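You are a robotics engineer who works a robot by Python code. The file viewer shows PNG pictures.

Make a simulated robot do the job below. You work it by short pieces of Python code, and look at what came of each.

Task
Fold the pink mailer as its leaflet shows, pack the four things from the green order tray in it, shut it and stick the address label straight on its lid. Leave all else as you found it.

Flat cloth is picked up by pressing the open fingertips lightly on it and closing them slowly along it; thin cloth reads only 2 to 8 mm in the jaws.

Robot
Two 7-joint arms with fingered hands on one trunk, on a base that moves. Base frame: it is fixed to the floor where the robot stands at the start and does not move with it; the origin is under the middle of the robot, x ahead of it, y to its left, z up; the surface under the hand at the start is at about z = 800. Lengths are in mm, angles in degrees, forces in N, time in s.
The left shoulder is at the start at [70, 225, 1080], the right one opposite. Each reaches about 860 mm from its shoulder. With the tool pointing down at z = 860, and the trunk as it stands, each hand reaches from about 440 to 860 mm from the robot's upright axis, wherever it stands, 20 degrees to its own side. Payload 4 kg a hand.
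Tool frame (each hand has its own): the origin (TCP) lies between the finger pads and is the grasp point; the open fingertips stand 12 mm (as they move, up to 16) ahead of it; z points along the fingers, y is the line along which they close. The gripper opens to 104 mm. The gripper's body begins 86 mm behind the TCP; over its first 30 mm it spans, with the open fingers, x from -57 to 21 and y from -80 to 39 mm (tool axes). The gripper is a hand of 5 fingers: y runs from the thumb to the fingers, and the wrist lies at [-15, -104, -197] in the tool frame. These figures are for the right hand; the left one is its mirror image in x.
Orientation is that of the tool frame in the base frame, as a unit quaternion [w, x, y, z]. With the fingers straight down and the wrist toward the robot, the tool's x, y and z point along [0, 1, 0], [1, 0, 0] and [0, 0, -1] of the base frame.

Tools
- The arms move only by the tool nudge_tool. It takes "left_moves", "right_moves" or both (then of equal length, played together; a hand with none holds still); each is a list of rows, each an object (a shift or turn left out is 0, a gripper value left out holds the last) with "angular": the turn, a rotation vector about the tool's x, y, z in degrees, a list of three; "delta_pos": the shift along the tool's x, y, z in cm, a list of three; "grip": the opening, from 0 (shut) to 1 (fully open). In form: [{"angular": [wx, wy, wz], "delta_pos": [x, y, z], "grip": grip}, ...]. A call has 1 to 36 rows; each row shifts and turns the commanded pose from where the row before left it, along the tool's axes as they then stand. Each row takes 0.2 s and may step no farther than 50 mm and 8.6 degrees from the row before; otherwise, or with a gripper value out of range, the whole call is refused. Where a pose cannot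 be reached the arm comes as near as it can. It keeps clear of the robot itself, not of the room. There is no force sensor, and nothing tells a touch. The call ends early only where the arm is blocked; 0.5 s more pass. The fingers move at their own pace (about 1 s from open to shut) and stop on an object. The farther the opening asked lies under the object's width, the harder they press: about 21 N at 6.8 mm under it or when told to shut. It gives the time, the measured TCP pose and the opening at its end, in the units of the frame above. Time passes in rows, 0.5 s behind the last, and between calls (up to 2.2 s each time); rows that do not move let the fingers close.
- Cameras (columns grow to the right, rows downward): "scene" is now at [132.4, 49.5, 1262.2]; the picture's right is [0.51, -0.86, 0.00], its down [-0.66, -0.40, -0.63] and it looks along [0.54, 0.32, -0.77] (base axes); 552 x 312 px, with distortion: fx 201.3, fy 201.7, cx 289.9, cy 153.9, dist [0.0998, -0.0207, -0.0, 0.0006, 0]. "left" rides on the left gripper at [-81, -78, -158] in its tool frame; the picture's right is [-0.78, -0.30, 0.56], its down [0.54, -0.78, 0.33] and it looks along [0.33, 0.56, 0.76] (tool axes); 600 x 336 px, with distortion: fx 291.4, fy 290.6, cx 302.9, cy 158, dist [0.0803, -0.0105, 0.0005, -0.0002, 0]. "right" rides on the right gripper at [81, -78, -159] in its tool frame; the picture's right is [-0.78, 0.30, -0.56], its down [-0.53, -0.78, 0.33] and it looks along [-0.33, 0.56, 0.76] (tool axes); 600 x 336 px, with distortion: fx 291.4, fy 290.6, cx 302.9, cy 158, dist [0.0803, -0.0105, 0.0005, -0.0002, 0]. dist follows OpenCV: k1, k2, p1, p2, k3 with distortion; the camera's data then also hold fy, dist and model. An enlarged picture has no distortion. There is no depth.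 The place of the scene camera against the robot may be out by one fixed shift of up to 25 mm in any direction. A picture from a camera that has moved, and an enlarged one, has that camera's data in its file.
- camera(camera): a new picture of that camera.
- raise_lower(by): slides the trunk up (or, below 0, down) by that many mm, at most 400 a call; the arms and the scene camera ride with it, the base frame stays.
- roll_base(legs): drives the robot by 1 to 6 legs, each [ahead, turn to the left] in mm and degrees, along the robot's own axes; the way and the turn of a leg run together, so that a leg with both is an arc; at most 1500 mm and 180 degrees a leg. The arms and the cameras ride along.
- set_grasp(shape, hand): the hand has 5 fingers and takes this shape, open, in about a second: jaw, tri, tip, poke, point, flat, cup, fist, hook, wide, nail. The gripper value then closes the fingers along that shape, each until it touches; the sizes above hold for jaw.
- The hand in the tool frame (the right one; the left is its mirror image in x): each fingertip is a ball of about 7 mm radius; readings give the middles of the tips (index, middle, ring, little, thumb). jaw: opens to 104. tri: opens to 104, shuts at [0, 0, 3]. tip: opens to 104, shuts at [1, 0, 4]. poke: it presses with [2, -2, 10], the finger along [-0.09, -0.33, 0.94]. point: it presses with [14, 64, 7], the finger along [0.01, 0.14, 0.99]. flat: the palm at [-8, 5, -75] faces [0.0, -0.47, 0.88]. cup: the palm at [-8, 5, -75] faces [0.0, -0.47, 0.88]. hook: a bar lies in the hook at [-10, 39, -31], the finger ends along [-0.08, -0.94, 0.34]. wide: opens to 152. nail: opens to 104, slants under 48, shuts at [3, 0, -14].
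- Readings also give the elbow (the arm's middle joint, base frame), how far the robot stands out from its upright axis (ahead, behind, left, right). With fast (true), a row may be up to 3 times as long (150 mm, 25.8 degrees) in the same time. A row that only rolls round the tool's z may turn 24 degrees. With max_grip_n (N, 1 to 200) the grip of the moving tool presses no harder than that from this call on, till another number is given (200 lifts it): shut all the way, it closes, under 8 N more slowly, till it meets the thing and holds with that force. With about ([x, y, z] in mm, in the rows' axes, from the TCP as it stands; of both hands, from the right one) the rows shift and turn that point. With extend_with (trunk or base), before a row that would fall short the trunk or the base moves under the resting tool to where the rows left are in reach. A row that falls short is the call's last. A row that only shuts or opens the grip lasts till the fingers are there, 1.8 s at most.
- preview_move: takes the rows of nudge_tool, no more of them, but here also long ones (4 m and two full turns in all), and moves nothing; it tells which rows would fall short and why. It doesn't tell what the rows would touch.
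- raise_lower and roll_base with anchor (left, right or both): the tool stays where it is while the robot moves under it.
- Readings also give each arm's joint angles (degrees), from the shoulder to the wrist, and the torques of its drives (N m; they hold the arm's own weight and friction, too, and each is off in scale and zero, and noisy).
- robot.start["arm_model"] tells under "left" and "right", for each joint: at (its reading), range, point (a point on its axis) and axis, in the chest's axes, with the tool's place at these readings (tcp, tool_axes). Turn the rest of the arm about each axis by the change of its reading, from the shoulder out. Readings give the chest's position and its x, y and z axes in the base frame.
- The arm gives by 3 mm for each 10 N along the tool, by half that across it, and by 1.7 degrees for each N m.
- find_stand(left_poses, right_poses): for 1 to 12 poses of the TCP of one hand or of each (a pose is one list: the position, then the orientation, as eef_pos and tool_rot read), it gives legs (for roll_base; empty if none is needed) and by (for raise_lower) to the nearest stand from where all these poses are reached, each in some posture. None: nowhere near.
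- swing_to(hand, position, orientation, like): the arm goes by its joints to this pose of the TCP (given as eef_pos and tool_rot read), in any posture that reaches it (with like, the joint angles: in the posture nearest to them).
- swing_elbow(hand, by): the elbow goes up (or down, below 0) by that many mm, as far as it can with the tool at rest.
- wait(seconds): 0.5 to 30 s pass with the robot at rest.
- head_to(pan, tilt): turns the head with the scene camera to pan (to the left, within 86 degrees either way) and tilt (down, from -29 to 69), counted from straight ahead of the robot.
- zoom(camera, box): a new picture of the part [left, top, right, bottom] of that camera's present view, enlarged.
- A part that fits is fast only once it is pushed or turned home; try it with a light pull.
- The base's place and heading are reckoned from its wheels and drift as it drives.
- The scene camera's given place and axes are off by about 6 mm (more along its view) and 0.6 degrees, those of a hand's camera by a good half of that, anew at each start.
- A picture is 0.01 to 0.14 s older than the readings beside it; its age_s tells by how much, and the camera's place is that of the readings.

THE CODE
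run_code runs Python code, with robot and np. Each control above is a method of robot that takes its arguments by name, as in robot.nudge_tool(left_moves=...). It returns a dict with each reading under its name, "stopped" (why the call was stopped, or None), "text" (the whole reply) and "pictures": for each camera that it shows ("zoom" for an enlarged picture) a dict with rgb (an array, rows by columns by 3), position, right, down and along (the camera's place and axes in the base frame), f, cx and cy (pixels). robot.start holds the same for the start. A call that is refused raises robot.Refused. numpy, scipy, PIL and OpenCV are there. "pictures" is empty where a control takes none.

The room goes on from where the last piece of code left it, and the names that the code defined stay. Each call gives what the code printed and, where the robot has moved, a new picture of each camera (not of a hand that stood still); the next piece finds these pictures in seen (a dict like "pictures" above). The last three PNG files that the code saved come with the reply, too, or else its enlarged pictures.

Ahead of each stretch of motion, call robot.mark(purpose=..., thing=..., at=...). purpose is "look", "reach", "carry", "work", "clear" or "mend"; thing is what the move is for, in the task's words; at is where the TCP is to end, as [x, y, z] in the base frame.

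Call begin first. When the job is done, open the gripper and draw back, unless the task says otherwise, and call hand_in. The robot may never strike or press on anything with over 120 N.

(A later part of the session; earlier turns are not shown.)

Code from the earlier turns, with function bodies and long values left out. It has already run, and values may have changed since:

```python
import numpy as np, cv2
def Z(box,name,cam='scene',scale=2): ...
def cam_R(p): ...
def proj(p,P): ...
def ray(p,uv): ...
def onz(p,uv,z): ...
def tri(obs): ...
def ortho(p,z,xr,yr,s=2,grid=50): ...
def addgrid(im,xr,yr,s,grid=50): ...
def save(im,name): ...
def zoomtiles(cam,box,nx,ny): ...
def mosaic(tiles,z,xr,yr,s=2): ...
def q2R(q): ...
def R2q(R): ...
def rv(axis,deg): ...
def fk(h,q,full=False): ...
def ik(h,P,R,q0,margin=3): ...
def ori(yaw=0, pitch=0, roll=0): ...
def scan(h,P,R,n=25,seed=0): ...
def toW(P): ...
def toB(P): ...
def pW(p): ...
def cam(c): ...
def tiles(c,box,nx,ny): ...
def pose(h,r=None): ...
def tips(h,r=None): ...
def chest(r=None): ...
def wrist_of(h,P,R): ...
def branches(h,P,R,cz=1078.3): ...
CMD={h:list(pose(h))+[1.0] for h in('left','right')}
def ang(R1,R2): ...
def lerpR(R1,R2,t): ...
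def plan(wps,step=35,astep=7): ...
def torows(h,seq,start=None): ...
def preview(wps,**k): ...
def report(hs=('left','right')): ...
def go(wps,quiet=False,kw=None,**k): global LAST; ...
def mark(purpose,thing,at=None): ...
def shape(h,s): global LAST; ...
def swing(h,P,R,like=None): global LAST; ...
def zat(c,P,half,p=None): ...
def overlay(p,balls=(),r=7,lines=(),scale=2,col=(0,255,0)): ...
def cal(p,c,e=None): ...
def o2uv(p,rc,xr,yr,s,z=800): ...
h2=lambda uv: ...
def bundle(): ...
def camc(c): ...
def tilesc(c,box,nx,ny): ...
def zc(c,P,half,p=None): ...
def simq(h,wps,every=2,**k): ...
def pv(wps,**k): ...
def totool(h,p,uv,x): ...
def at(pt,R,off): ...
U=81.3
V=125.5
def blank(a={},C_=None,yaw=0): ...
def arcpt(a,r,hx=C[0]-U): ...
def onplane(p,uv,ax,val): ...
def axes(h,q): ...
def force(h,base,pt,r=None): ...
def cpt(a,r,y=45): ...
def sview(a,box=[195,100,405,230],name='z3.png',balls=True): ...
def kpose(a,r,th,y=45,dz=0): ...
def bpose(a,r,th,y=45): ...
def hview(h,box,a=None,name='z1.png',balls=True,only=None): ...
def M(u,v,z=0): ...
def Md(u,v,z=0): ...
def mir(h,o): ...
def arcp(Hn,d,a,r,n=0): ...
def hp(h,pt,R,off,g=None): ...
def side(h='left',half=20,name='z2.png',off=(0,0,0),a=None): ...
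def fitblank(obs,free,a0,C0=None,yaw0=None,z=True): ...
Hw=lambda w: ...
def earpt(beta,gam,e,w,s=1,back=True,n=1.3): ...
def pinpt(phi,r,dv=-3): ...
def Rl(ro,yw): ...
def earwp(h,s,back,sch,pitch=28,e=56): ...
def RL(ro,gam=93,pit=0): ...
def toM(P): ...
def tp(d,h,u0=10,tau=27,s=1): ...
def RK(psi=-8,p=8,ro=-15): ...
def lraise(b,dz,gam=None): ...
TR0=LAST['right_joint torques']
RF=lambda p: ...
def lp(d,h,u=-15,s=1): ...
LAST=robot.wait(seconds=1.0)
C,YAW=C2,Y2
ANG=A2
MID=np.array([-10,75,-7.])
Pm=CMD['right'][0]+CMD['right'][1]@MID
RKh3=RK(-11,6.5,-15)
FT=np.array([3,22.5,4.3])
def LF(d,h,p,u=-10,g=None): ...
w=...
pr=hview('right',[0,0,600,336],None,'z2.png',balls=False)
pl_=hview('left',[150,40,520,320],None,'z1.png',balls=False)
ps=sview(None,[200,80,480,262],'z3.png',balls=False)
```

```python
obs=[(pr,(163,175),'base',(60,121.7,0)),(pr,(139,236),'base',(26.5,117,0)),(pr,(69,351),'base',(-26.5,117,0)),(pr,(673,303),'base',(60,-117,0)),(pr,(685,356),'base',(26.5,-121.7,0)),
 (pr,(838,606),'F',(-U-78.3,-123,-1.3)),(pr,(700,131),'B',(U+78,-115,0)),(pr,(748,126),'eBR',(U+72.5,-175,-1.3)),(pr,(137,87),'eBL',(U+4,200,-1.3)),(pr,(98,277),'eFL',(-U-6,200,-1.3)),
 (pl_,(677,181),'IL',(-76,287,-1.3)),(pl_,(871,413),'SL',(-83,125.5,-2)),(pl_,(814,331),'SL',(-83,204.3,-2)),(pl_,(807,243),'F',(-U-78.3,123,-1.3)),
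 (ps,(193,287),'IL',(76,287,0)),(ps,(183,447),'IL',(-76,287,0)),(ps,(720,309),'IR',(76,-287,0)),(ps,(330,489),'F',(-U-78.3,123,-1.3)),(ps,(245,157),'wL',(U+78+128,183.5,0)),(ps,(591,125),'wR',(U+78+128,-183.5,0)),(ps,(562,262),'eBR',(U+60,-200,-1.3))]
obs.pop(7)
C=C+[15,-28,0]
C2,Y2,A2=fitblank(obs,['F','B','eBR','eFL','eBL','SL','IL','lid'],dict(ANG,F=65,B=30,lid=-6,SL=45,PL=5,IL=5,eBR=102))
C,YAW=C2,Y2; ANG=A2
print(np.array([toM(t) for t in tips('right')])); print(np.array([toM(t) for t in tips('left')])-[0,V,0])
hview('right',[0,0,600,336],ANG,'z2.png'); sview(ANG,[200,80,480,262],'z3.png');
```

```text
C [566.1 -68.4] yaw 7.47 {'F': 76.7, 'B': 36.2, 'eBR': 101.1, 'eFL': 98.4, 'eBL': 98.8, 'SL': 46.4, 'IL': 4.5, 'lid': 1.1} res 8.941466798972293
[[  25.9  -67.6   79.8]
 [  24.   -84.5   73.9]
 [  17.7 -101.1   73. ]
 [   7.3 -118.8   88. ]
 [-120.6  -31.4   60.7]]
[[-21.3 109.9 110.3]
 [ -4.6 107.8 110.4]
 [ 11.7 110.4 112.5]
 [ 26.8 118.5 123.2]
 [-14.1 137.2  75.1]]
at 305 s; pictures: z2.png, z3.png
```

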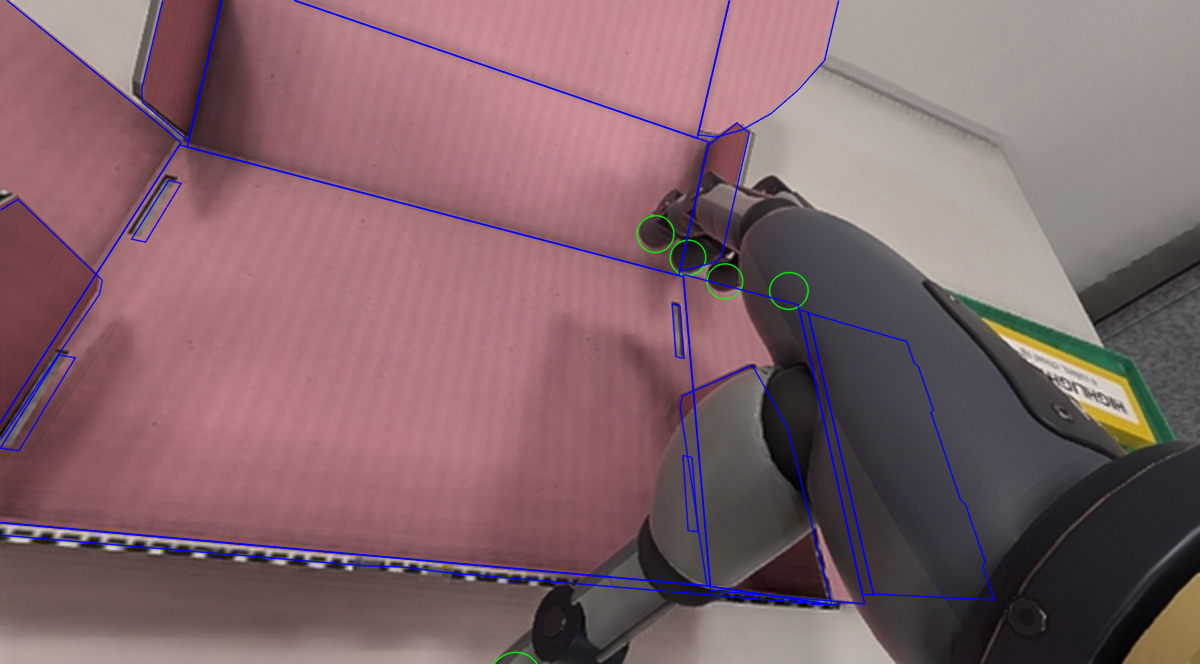

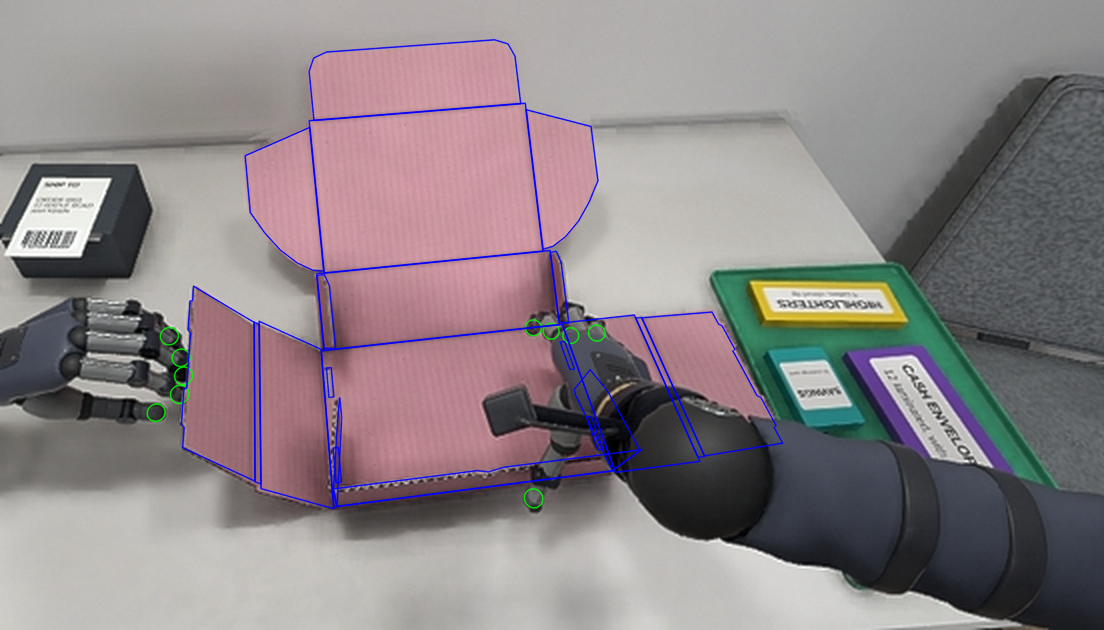

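```python
def RR(ro,dy=0,pit=0): return rv(Md(0,-1),ro)@ori(90+YAW+dy,pit)
PINR=np.array([2.5,-2.0,-13.5])
PP=earpt(35,101,67,48,-1); Rg=RR(24,-5)
hov=at(PP,Rg,PINR)-50*Rg[:,2]
P0=CMD['right'][0]
RF0=ori(-90+5,45)
w=[dict(right=(P0+Md(-6,0,22),RK(-12,4,-14),None),left=hp('left',lp(128,88,-3),ori(-90+5,50),FT),n=2),
   dict(right=(P0+Md(-2,0,62),RK(0,0,-10),0.8),left=hp('left',lp(165,66,0),RF0,FT)),
   dict(right=(M(15,-95,140),RK(42,0,0),0.6),left=hp('left',lp(200,55,3),RF0,FT)),
   dict(right=(hov,Rg,0.5))]
simq('right',w,every=3); pv(w)
```

```text
0 [ 522.9 -125.1  874.4] [ 39.7  50.9 -72.3 130.6  11.3 -73.8  90.7] e0 elb [ 295.8 -468.5 1053.7]
3 [ 523.9 -125.   925.4] [ 51.4  53.2 -69.7 131.6  34.7 -72.8  72.1] e0 elb [ 319.1 -477.7 1094.3]
6 [ 553.6 -140.2  932.7] [ 56.9  56.2 -70.6 123.8  48.7 -60.4  45.8] e0 elb [ 319.2 -488.3 1118.4]
9 [ 583.4 -155.5  940. ] [ 62.   55.9 -71.5 114.1  66.4 -54.8  14.7] e0 elb [ 328.7 -487.3 1132.9]
12 [ 609.5 -162.6  935.4] [ 62.7  54.7 -71.7 107.   77.  -50.5 -15.1] e0 elb [ 334.9 -482.8 1132.3]
15 [ 633.8 -165.5  925. ] [ 61.1  53.  -70.7 100.6  87.2 -47.5 -46.8] e0 elb [ 338.7 -476.9 1124. ]
17 [ 650.  -167.5  918. ] [ 59.5  51.2 -68.9  95.3  94.4 -48.7 -68.9] e0 elb [ 343.1 -470.1 1115.6]
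18 rows; every row is in reach
at 305 s; pictures: scene
```

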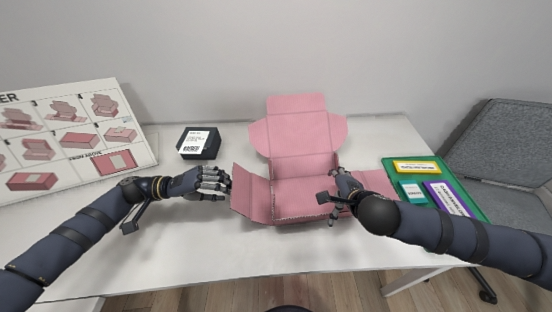

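```python
mark('mend','pink mailer: right back ear',hov)
go(w); shape('right','nail')
ANG.update(F=60,SL=23,PL=0,IL=0,B=34,lid=-4)
pr=hview('right',[0,0,600,336],ANG,'z2.png'); ps=sview(ANG,[200,80,480,262],'z3.png'); pl_=hview('left',[150,40,520,320],ANG,'z1.png')
```

```text
left P [521.9 274.1 845.3] err [-0.2  0.7  0.8] rot err [-0.1 -0.2  0.1] w 30.0 q [  16.4   50.9  -29.    69.4  140.6  -81.8 -108. ]
right P [ 649.1 -168.3  917.4] err [-0.9 -0.8 -0.6] rot err [ 0.  -0.2 -0.1] w 76.2 q [ 62.2  52.2 -72.8  96.   95.7 -46.5 -68.5]
t 309.5 chest [  79.4    0.2 1221. ] stopped None
right nail [[-0.7, 57.6, 2.3], [-8.3, -2.9, -45.7], [-25.1, -6.9, -53.1], [-36.9, -8.8, -56.5], [0.1, -60.0, 1.9]] 91.9
at 312 s; pictures: scene, right, left, z2.png, z3.png, z1.png
```

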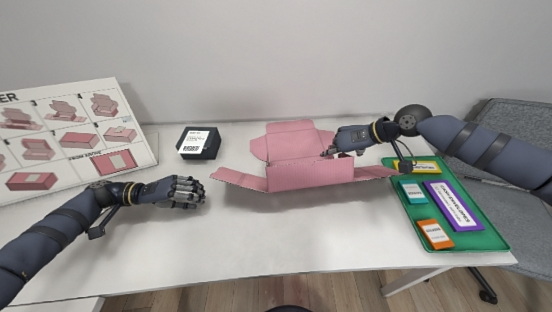

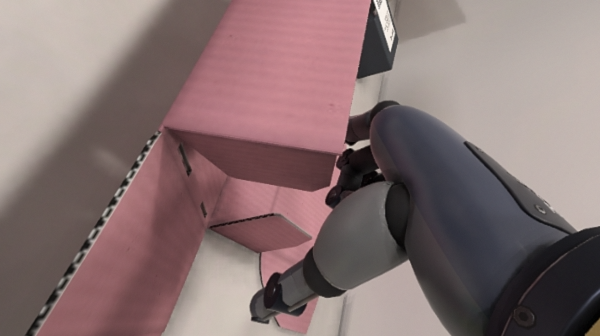

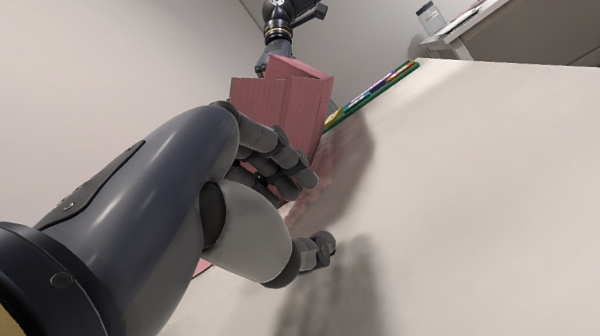

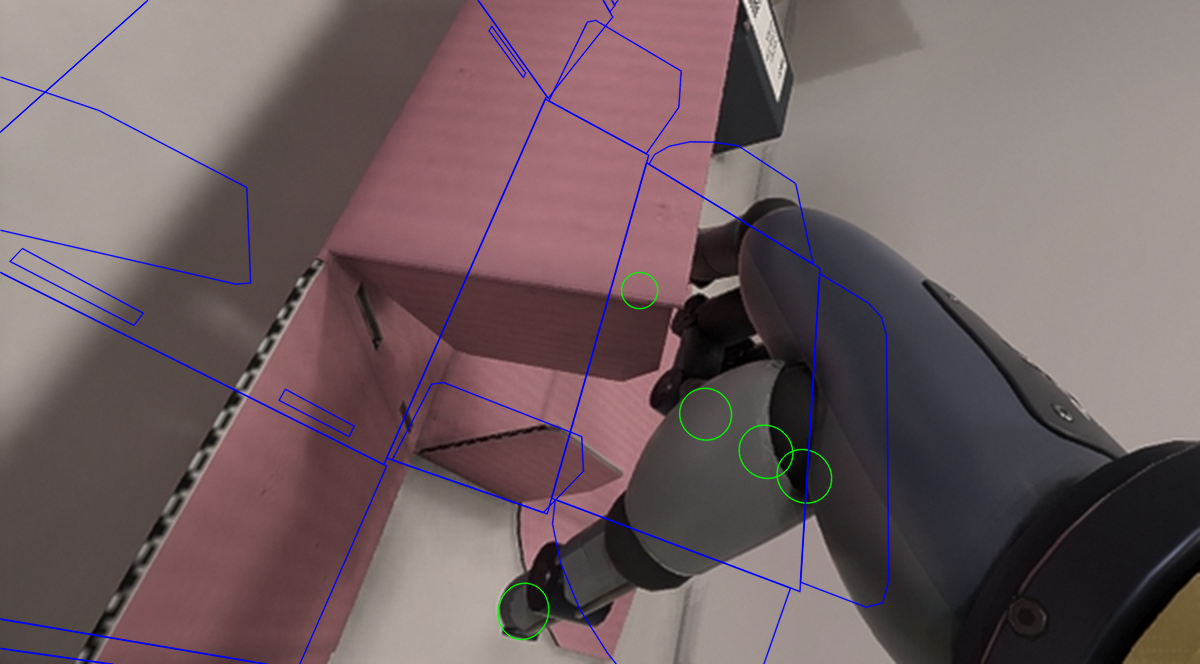

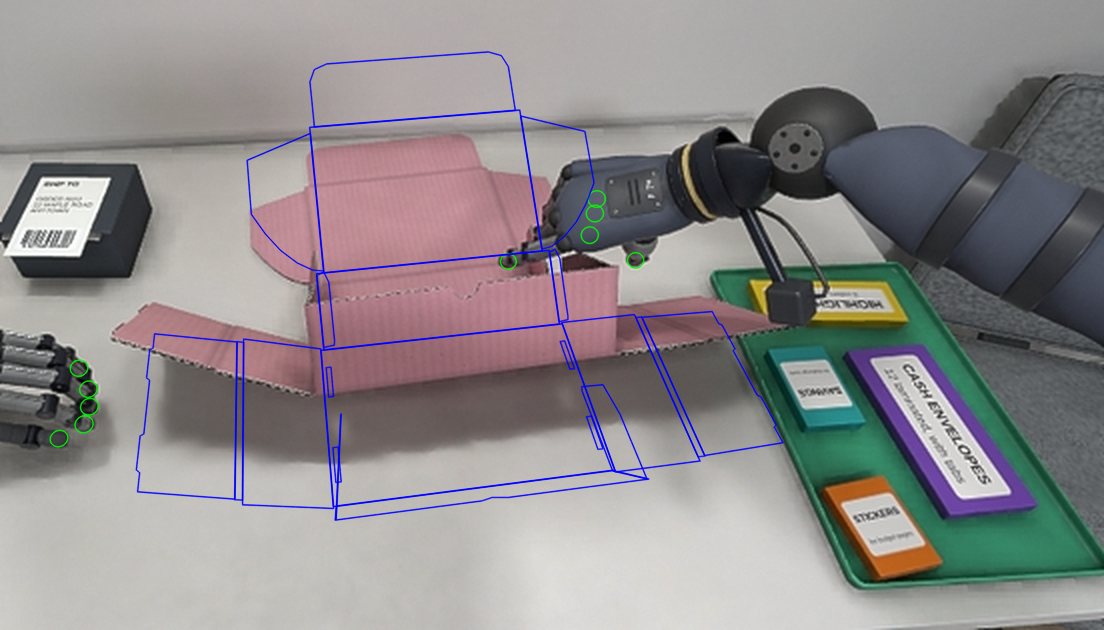

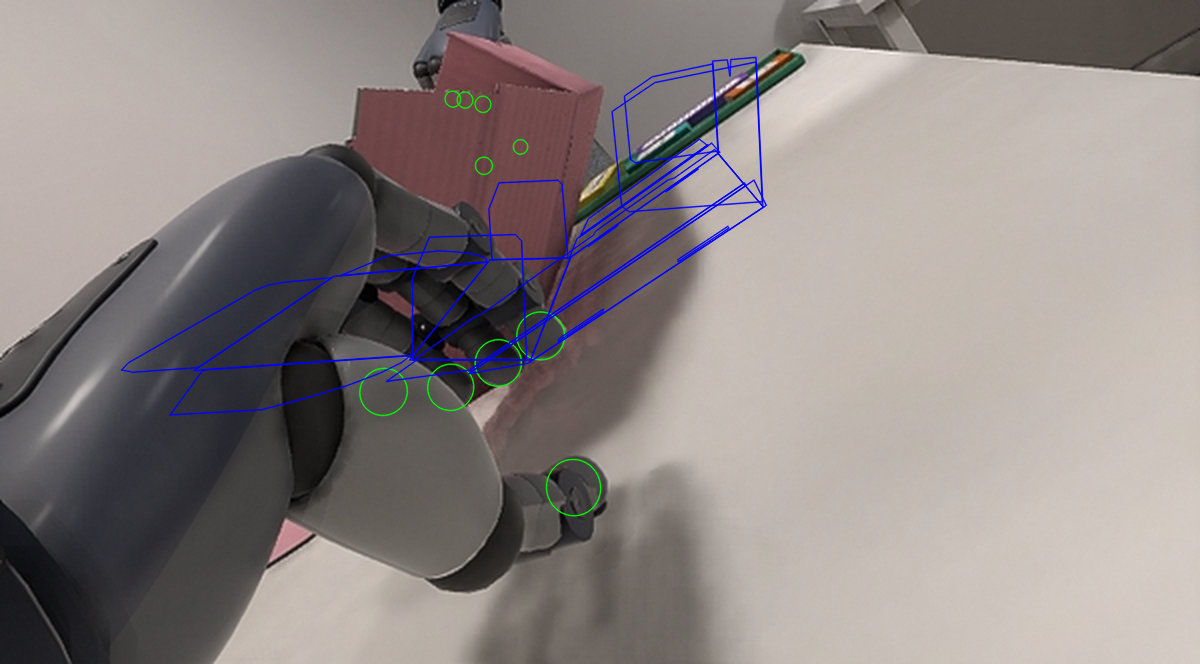

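```python
pr=hview('right',[0,0,600,336],None,'z2.png',balls=False); ps=sview(None,[200,100,430,230],'z3.png',balls=False); pl_=hview('left',[220,40,400,190],None,'z1.png',balls=False)
```

```text
at 316 s; pictures: z2.png, z3.png, z1.png
```

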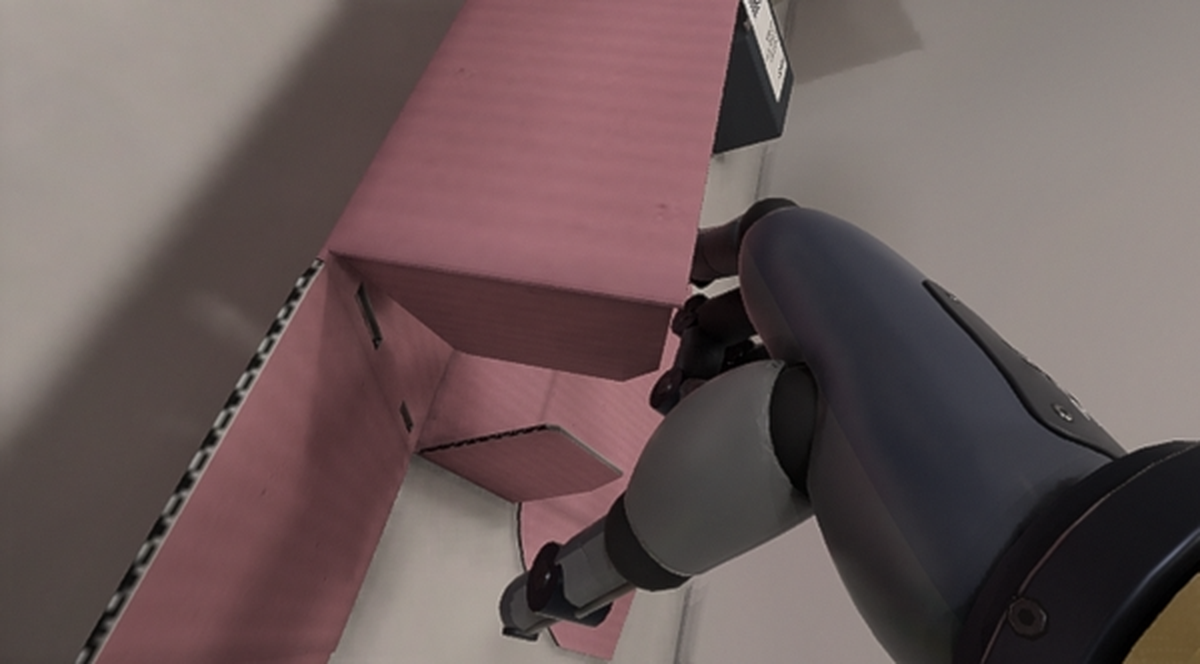

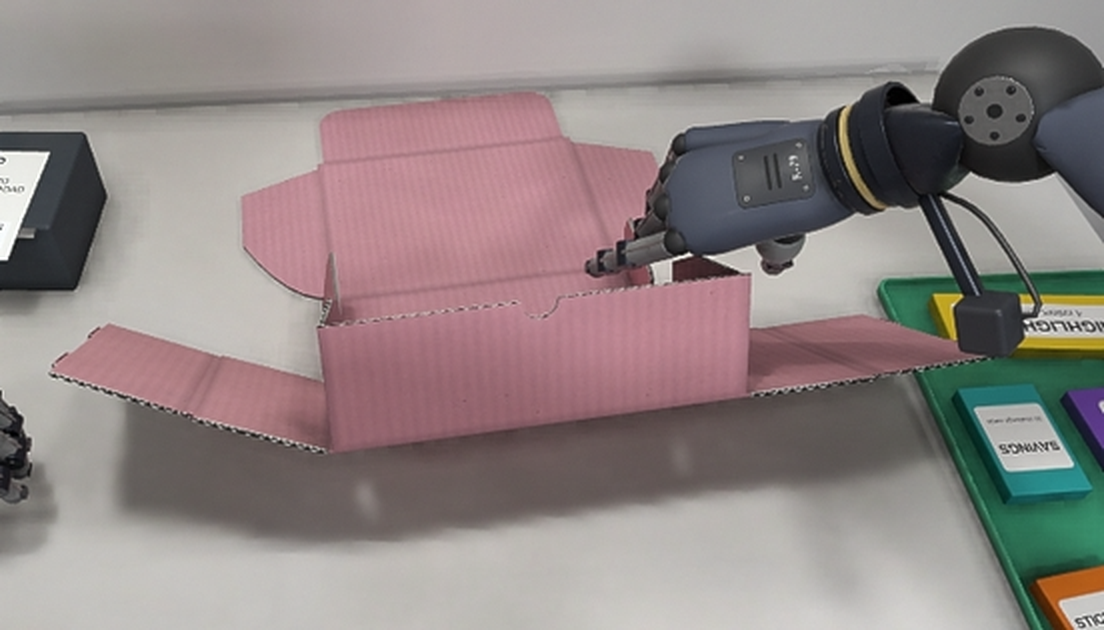

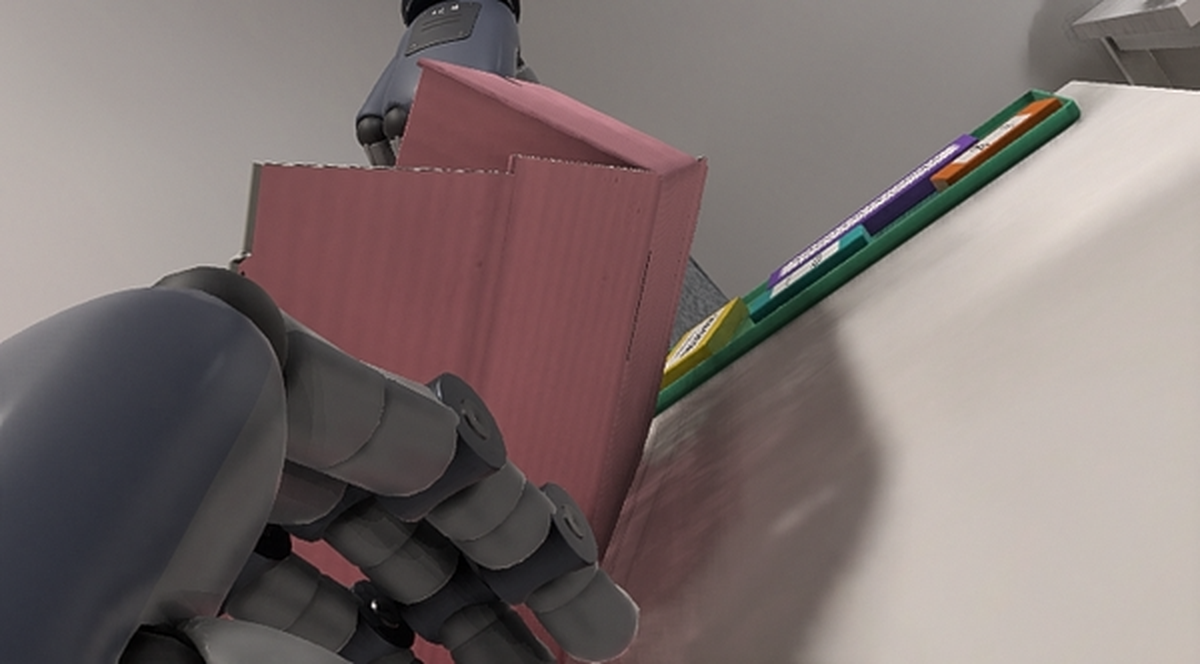

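```python
obs=[(pr,(328,252),'F',(-U,-123,-2)),(pr,(683,305),'F',(-U-78.3,-123,-2.5)),(pr,(622,471),'eBR',(U+60,-200,-1.3)),(pr,(553,426),'eBR',(U+6,-200,-1.3)),(pr,(420,452),'eBR',(U+2.5,-122.5,-1.3)),(pr,(519,502),'eBR',(U+76,-122.5,-1.3)),(pr,(623,381),'eFR',(-U-60,-200,-2)),
 (pl_,(255,163),'IL',(-76,287,-1.3)),(pl_,(420,60),'F',(-U-78.3,123,-1.3)),(pl_,(706,158),'IR',(-76,-287,-2)),
 (ps,(51,373),'IL',(-76,287,0)),(ps,(105,324),'IL',(76,287,0)),(ps,(318,327),'F',(-U-78.3,123,-1.3)),(ps,(750,274),'F',(-U-78.3,-123,-1.3)),(ps,(242,196),'wL',(U+78+128,183.5,0)),(ps,(655,151),'wR',(U+78+128,-183.5,0)),(ps,(863,314),'IR',(76,-287,0)),(ps,(749,396),'base',(-U,-V,-2)),(ps,(330,452),'base',(-U,V,-2))]
C2,Y2,A2=fitblank(obs,['F','B','tip','eBR','eFR','SL','SR'],dict(ANG,F=60,B=42,tip=42,lid=0))
C,YAW=C2,Y2; ANG=A2
print(np.array([toM(t) for t in tips('right')])); blank(ANG,C,YAW)
print('front top',toM((blank.T['F']@np.array([-U-78.3,-100,0,1]))[:3]),'RF ear',[toM((blank.T['eFR']@np.array([-U-a,-b,0,1]))[:3]) for a,b in((72.5,175),(60,200),(6,200))])
print('pinch',toM((blank.T['eBR']@np.array([U+48,-122.5-67,-1.3,1]))[:3]))
hview('right',[0,0,600,336],ANG,'z2.png'); sview(ANG,[200,100,430,230],'z3.png');
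```

```text
C [572.4 -60.8] yaw 8.59 {'F': 76.0, 'B': 43.1, 'tip': 41.9, 'eBR': 101.3, 'eFR': 103.6, 'SL': 23.4, 'SR': 1.4} res 5.748411454058819
[[  67.3  -60.4  115.3]
 [  48.4 -120.9  160.1]
 [  60.2 -126.6  173.5]
 [  69.3 -129.7  181.4]
 [  54.5 -177.2  111.2]]
front top [  -3.1 -100.   177.8] RF ear [array([  39.3, -110.2,  148.8]), array([  54.9, -104.3,  126.4]), array([  29.7, -104.3,   78.6])]
pinch [ 127.9 -110.6   66.9]
at 319 s; pictures: z2.png, z3.png
```

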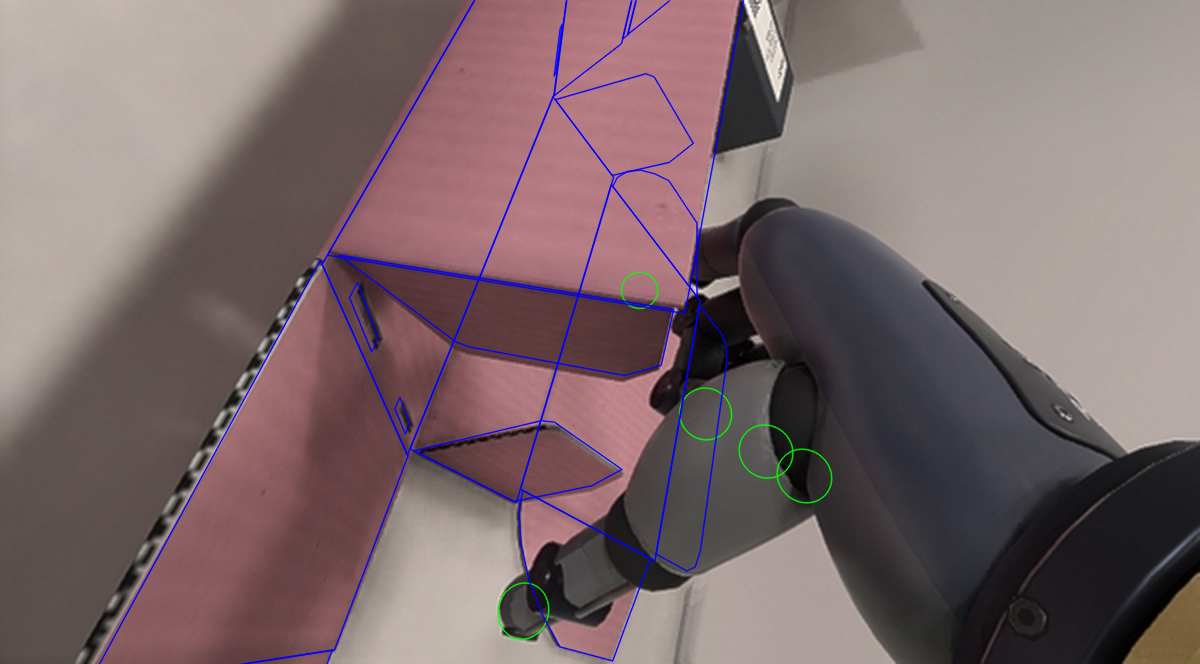

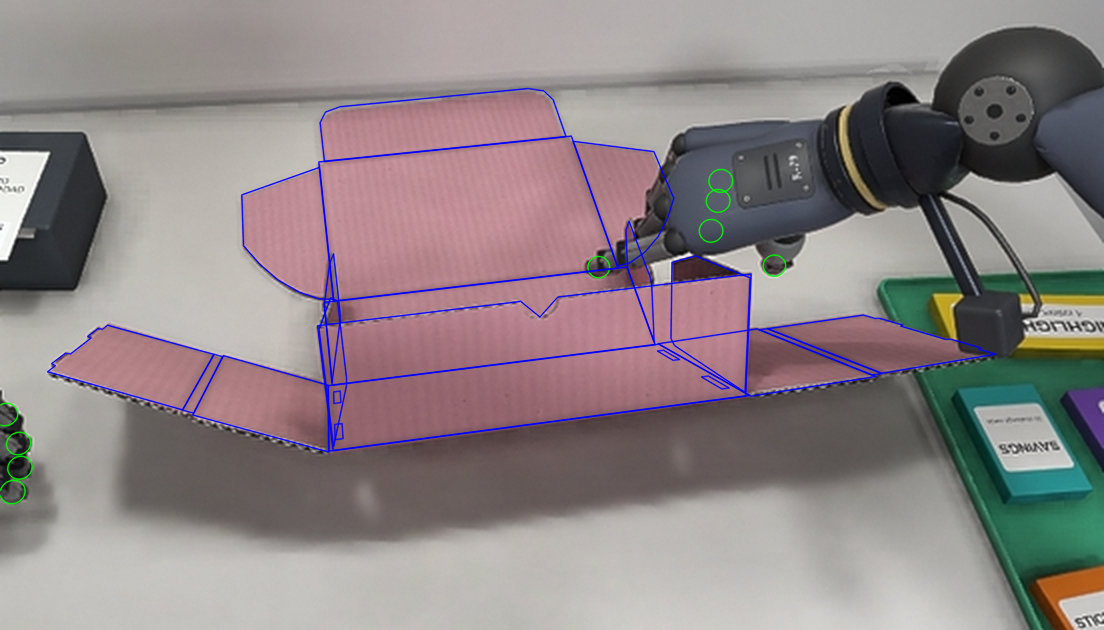

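```python
PP=M(128,-110.8,67); Rg=RR(3,0)
Pg=at(PP,Rg,PINR)
w=[dict(right=(Pg+Md(-22,0,62),RR(12,-2),0.7),step=25),dict(right=(Pg+Md(-3,0,34),RR(4,0),0.45),step=20)]
mark('reach','pink mailer: right back ear',Pg)
go(w)
print(np.array([toM(t) for t in tips('right')]))
pr=hview('right',[150,60,450,330],ANG,'z2.png'); sview(ANG,[200,100,430,230],'z3.png');
```

```text
right P [ 714.3 -149.5  889.3] err [-1.2 -0.2 -0.7] rot err [-0.1 -0.1 -0. ] w 50.3 q [ 70.2  26.  -72.8  50.  107.5 -74.3 -84.7]
t 320.5 chest [  79.7    1.6 1220.3] stopped None
[[ 125.4  -78.5   98.9]
 [ 132.8 -112.7  134. ]
 [ 148.2 -115.7  144.4]
 [ 158.2 -116.7  150.7]
 [ 125.8 -141.2   99.6]]
at 320 s; pictures: scene, right, z2.png, z3.png
```

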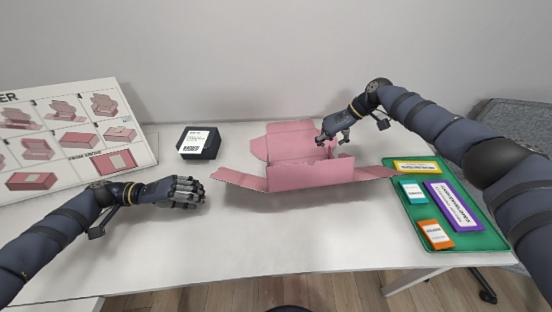

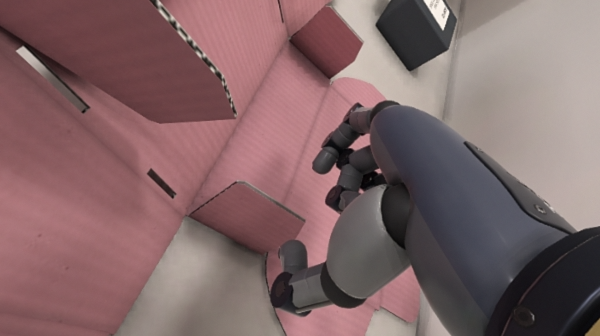

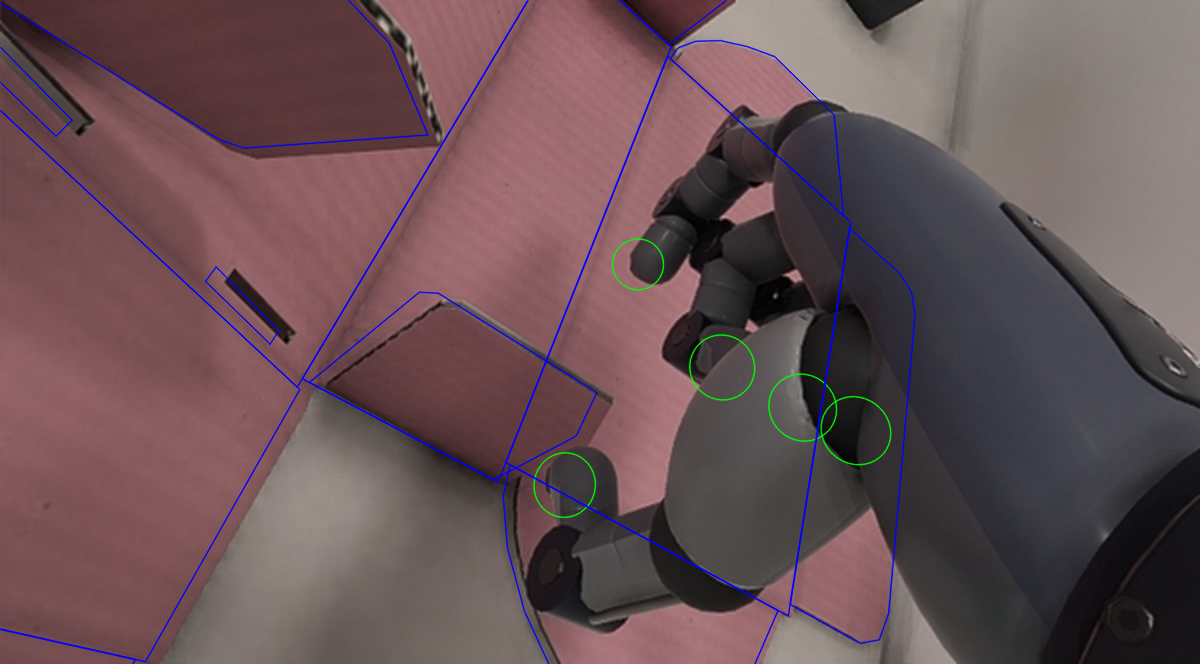

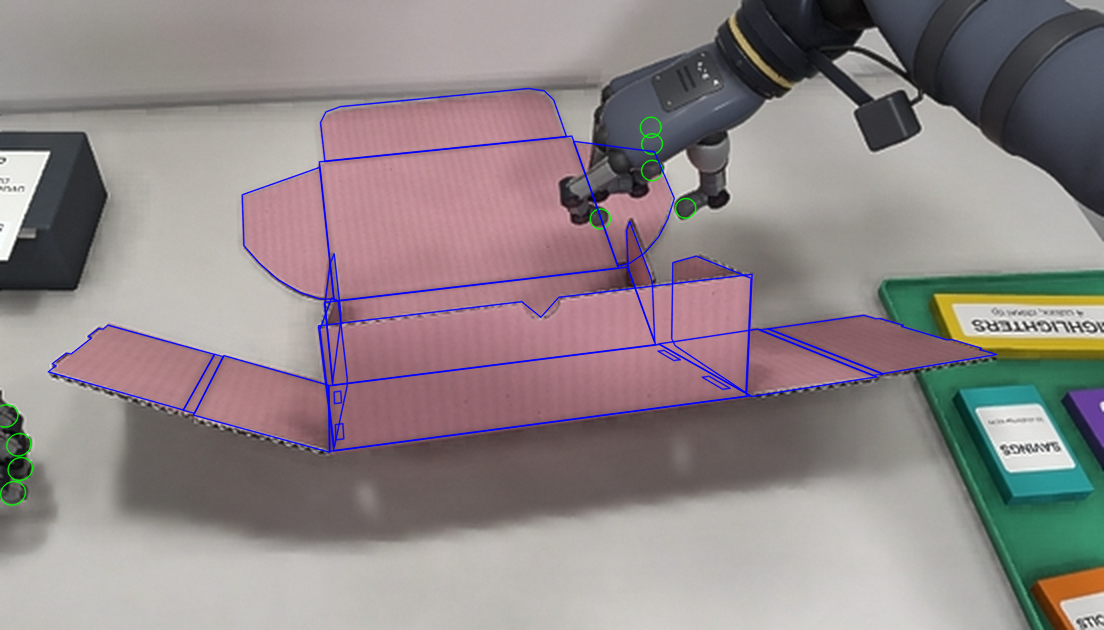

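```python
obs=[(pr,(611,401),'eBR',(U+60,-200,-1.3)),(pr,(460,301),'eBR',(U+6,-200,-1.3)),(pr,(328,386),'eBR',(U+2.5,-122.5,-1.3)),(pr,(235,269),'base',(26.5,-117,0)),(pr,(295,335),'base',(60,-117,0)),(pr,(95,122),'base',(-26.5,-117,0)),(pr,(672,42),'base',(U,122,0)),(pr,(441,143),'eFR',(-U-60,-200,-1.3))]
C2,Y2,A2=fitblank(obs,['B','tip','eBR','F'],ANG)
blank(A2,C2,Y2); PPW=(blank.T['eBR']@np.array([U+48,-122.5-67,-1.3,1]))[:3]; print(toM(PPW))
```

```text
C [609.8 -42.9] yaw -5.35 {'B': 42.9, 'tip': 35.0, 'eBR': 110.7, 'F': 78.1} res 12.60729006079162
[ 132.2 -113.8   69.1]
at 320 s; pictures: none, as the robot has not moved
```

```python
obs[6]=(pr,(672,42),'eBL',(U+76,122.5,0))
C2,Y2,A2=fitblank(obs,['B','tip','eBR','F'],ANG)
blank(A2,C2,Y2); PPW=(blank.T['eBR']@np.array([U+48,-122.5-67,-1.3,1]))[:3]; print(toM(PPW))
```

```text
C [575.7 -58.5] yaw 9.33 {'B': 41.4, 'tip': 40.8, 'eBR': 100.3, 'F': 76.4} res 1.248442441985474
[ 133.6 -108.4   66.7]
at 320 s; pictures: none, as the robot has not moved
```

```python
C,YAW,ANG=C2,Y2,A2
Rg=RR(3,0); Pg=at(PPW,Rg,PINR)
mark('reach','pink mailer: right back ear',Pg)
go([dict(right=(Pg,Rg,0.3),step=12),dict(right=(None,None,0.0))])
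POFFR=np.array(LAST['right_fingertips'])[[0,4]].mean(0); print(POFFR,LAST['right_fingertips'])
mark('mend','pink mailer: slide it clear of the tray',Pg+[-14,42,0])
go([dict(right=(Pg+[-14,42,0.5],None,None),left=(CMD['left'][0]+[0,24,2],None,None),step=8,ease=True)])
C=C+[-14,38,0]
POFFR=np.array(LAST['right_fingertips'])[[0,4]].mean(0); print(POFFR)
pr=hview('right',[150,60,450,330],ANG,'z2.png'); ps=sview(ANG,[180,100,410,230],'z3.png');
```

```text
right P [ 723.6 -147.   856.9] err [ 0.  -1.5  1.2] rot err [ 0.1 -0.4 -0.6] w 0.0 q [ 68.6  20.2 -72.1  38.7 107.2 -74.9 -91.2]
t 323.6 chest [  78.4    0.1 1220. ] stopped None
[  4.   -3.7 -14.4] [[4.7, 3.3, -13.8], [-7.9, -3.9, -52.5], [-25.9, -6.3, -60.1], [-36.2, -8.3, -66.3], [3.3, -10.7, -15.1]]
left P [522.2 296.7 844.6] err [ 0.1 -0.7 -1.9] rot err [-0.1 -0.3  0.3] w 30.0 q [  17.5   51.2  -28.3   65.2  140.7  -85.7 -109.2]
right P [ 708.9 -104.8  856.4] err [-0.7 -1.3  0.2] rot err [-0.1 -0.4 -0.4] w 0.0 q [ 67.9  20.1 -74.6  46.4 106.5 -70.5 -84.3]
t 325.6 chest [  79.6   -0.  1223.1] stopped None
[  3.2  -4.1 -14.6]
at 326 s; pictures: scene, right, left, z2.png, z3.png
```

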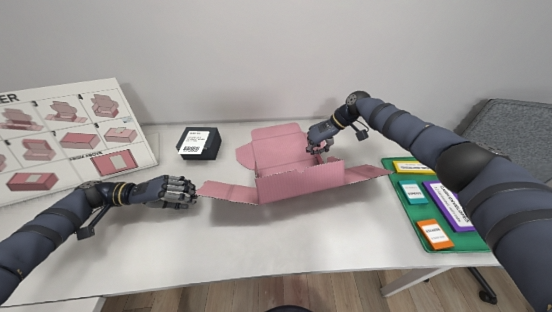

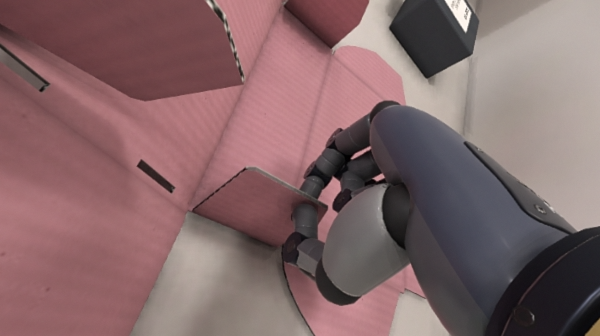

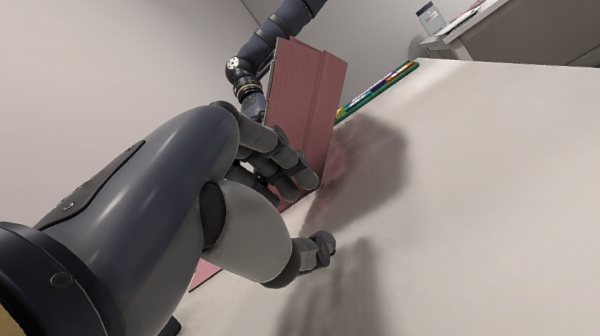

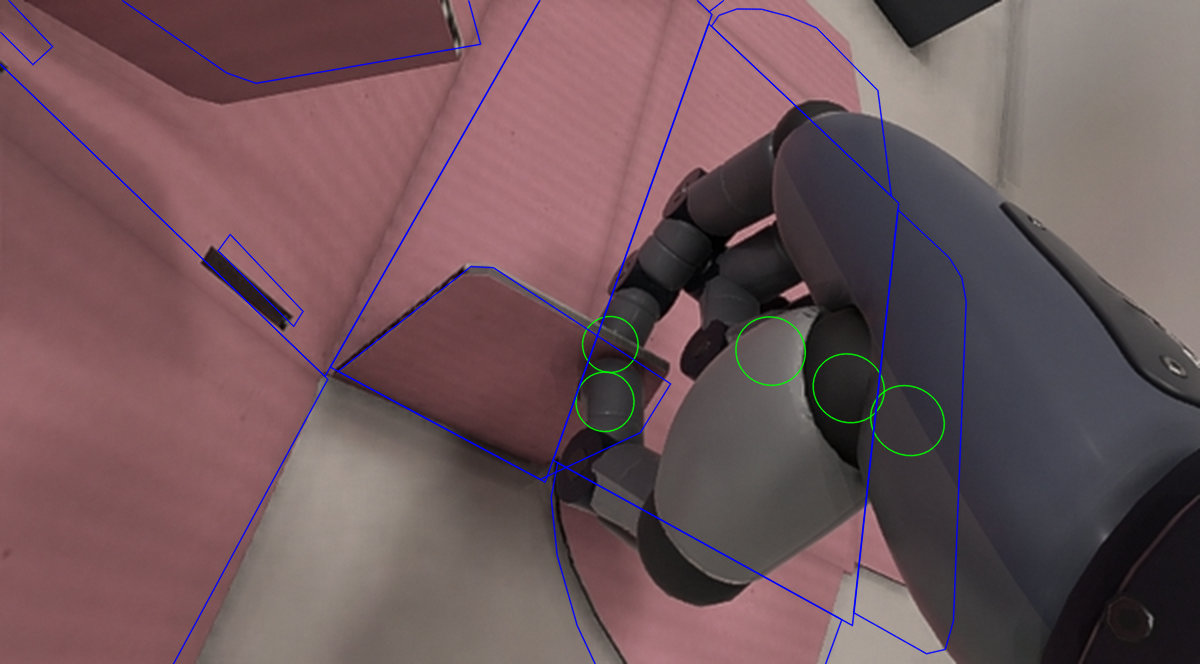

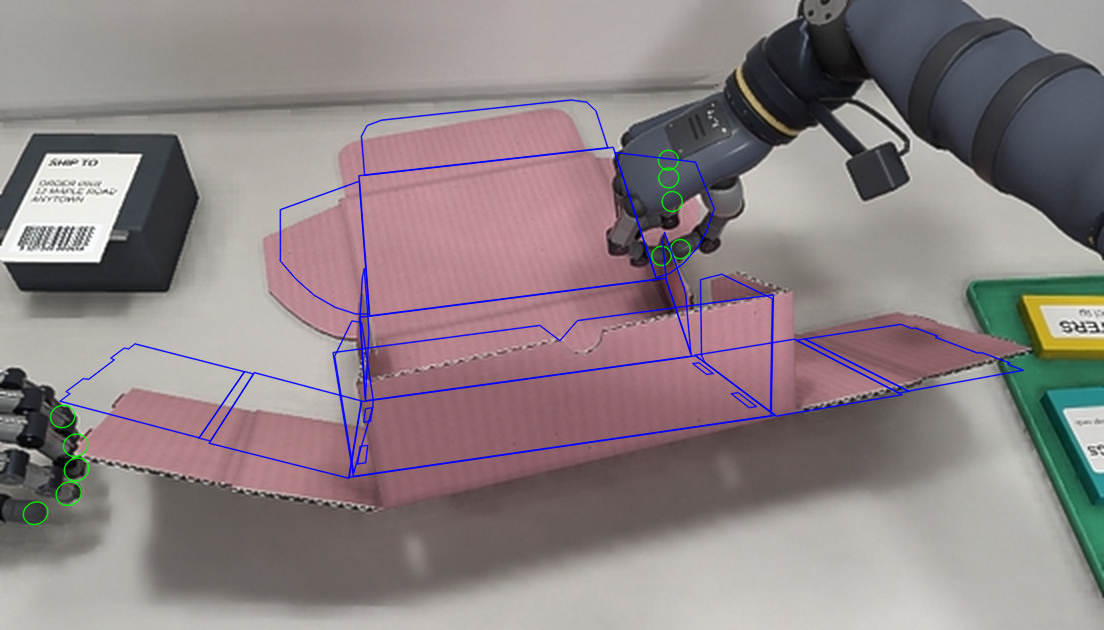

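```python
obs=[(pr,(668,368),'eBR',(U+60,-200,-1.3)),(pr,(486,270),'eBR',(U+6,-200,-1.3)),(pr,(334,374),'eBR',(U+2.5,-122.5,-1.3)),(pr,(212,246),'base',(26.5,-117,0)),(pr,(292,319),'base',(60,-117,0)),(pr,(458,58),'eFR',(-U-60,-200,-1.3)),
 (ps,(80,459),'IL',(-76,287,0)),(ps,(133,389),'IL',(76,287,0)),(ps,(357,383),'F',(-U-78.3,123,-1.3)),(ps,(792,291),'F',(-U-78.3,-123,-1.3)),(ps,(264,240),'wL',(U+78+128,183.5,0)),(ps,(897,313),'IR',(76,-287,0)),(ps,(1030,351),'IR',(-76,-287,0)),(ps,(384,508),'base',(-U,V,-2))]
C2,Y2,A2=fitblank(obs,['B','tip','eBR','F','SL'],ANG)
C,YAW,ANG=C2,Y2,A2
pc=toM(tips('right')[[0,4]].mean(0)); print('pinch',pc)
print('flat right flap corners',M(76,-290),M(-76,-290),'left',M(-76,275),M(76,275))
pt=cal(pW(robot.zoom(camera='scene',box=[370,140,530,270])['pictures']['zoom']),'scene'); save(overlay(pt,lines=[np.array([M(76,-290),M(-76,-290)])]),'z1.png')
hview('right',[150,60,450,330],ANG,'z2.png'); sview(ANG,[180,100,410,230],'z3.png');
```

```text
C [551.9 -33.2] yaw 14.42 {'B': 40.3, 'tip': 41.1, 'eBR': 102.6, 'F': 75.9, 'SL': 22.7} res 4.361316147129562
pinch [ 129.7 -112.    68.4]
flat right flap corners [ 697.8 -295.2  802.4] [ 550.5 -333.   802.4] left [409.8 214.2 802.4] [557.1 252.  802.4]
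at 326 s; pictures: z1.png, z2.png, z3.png
```

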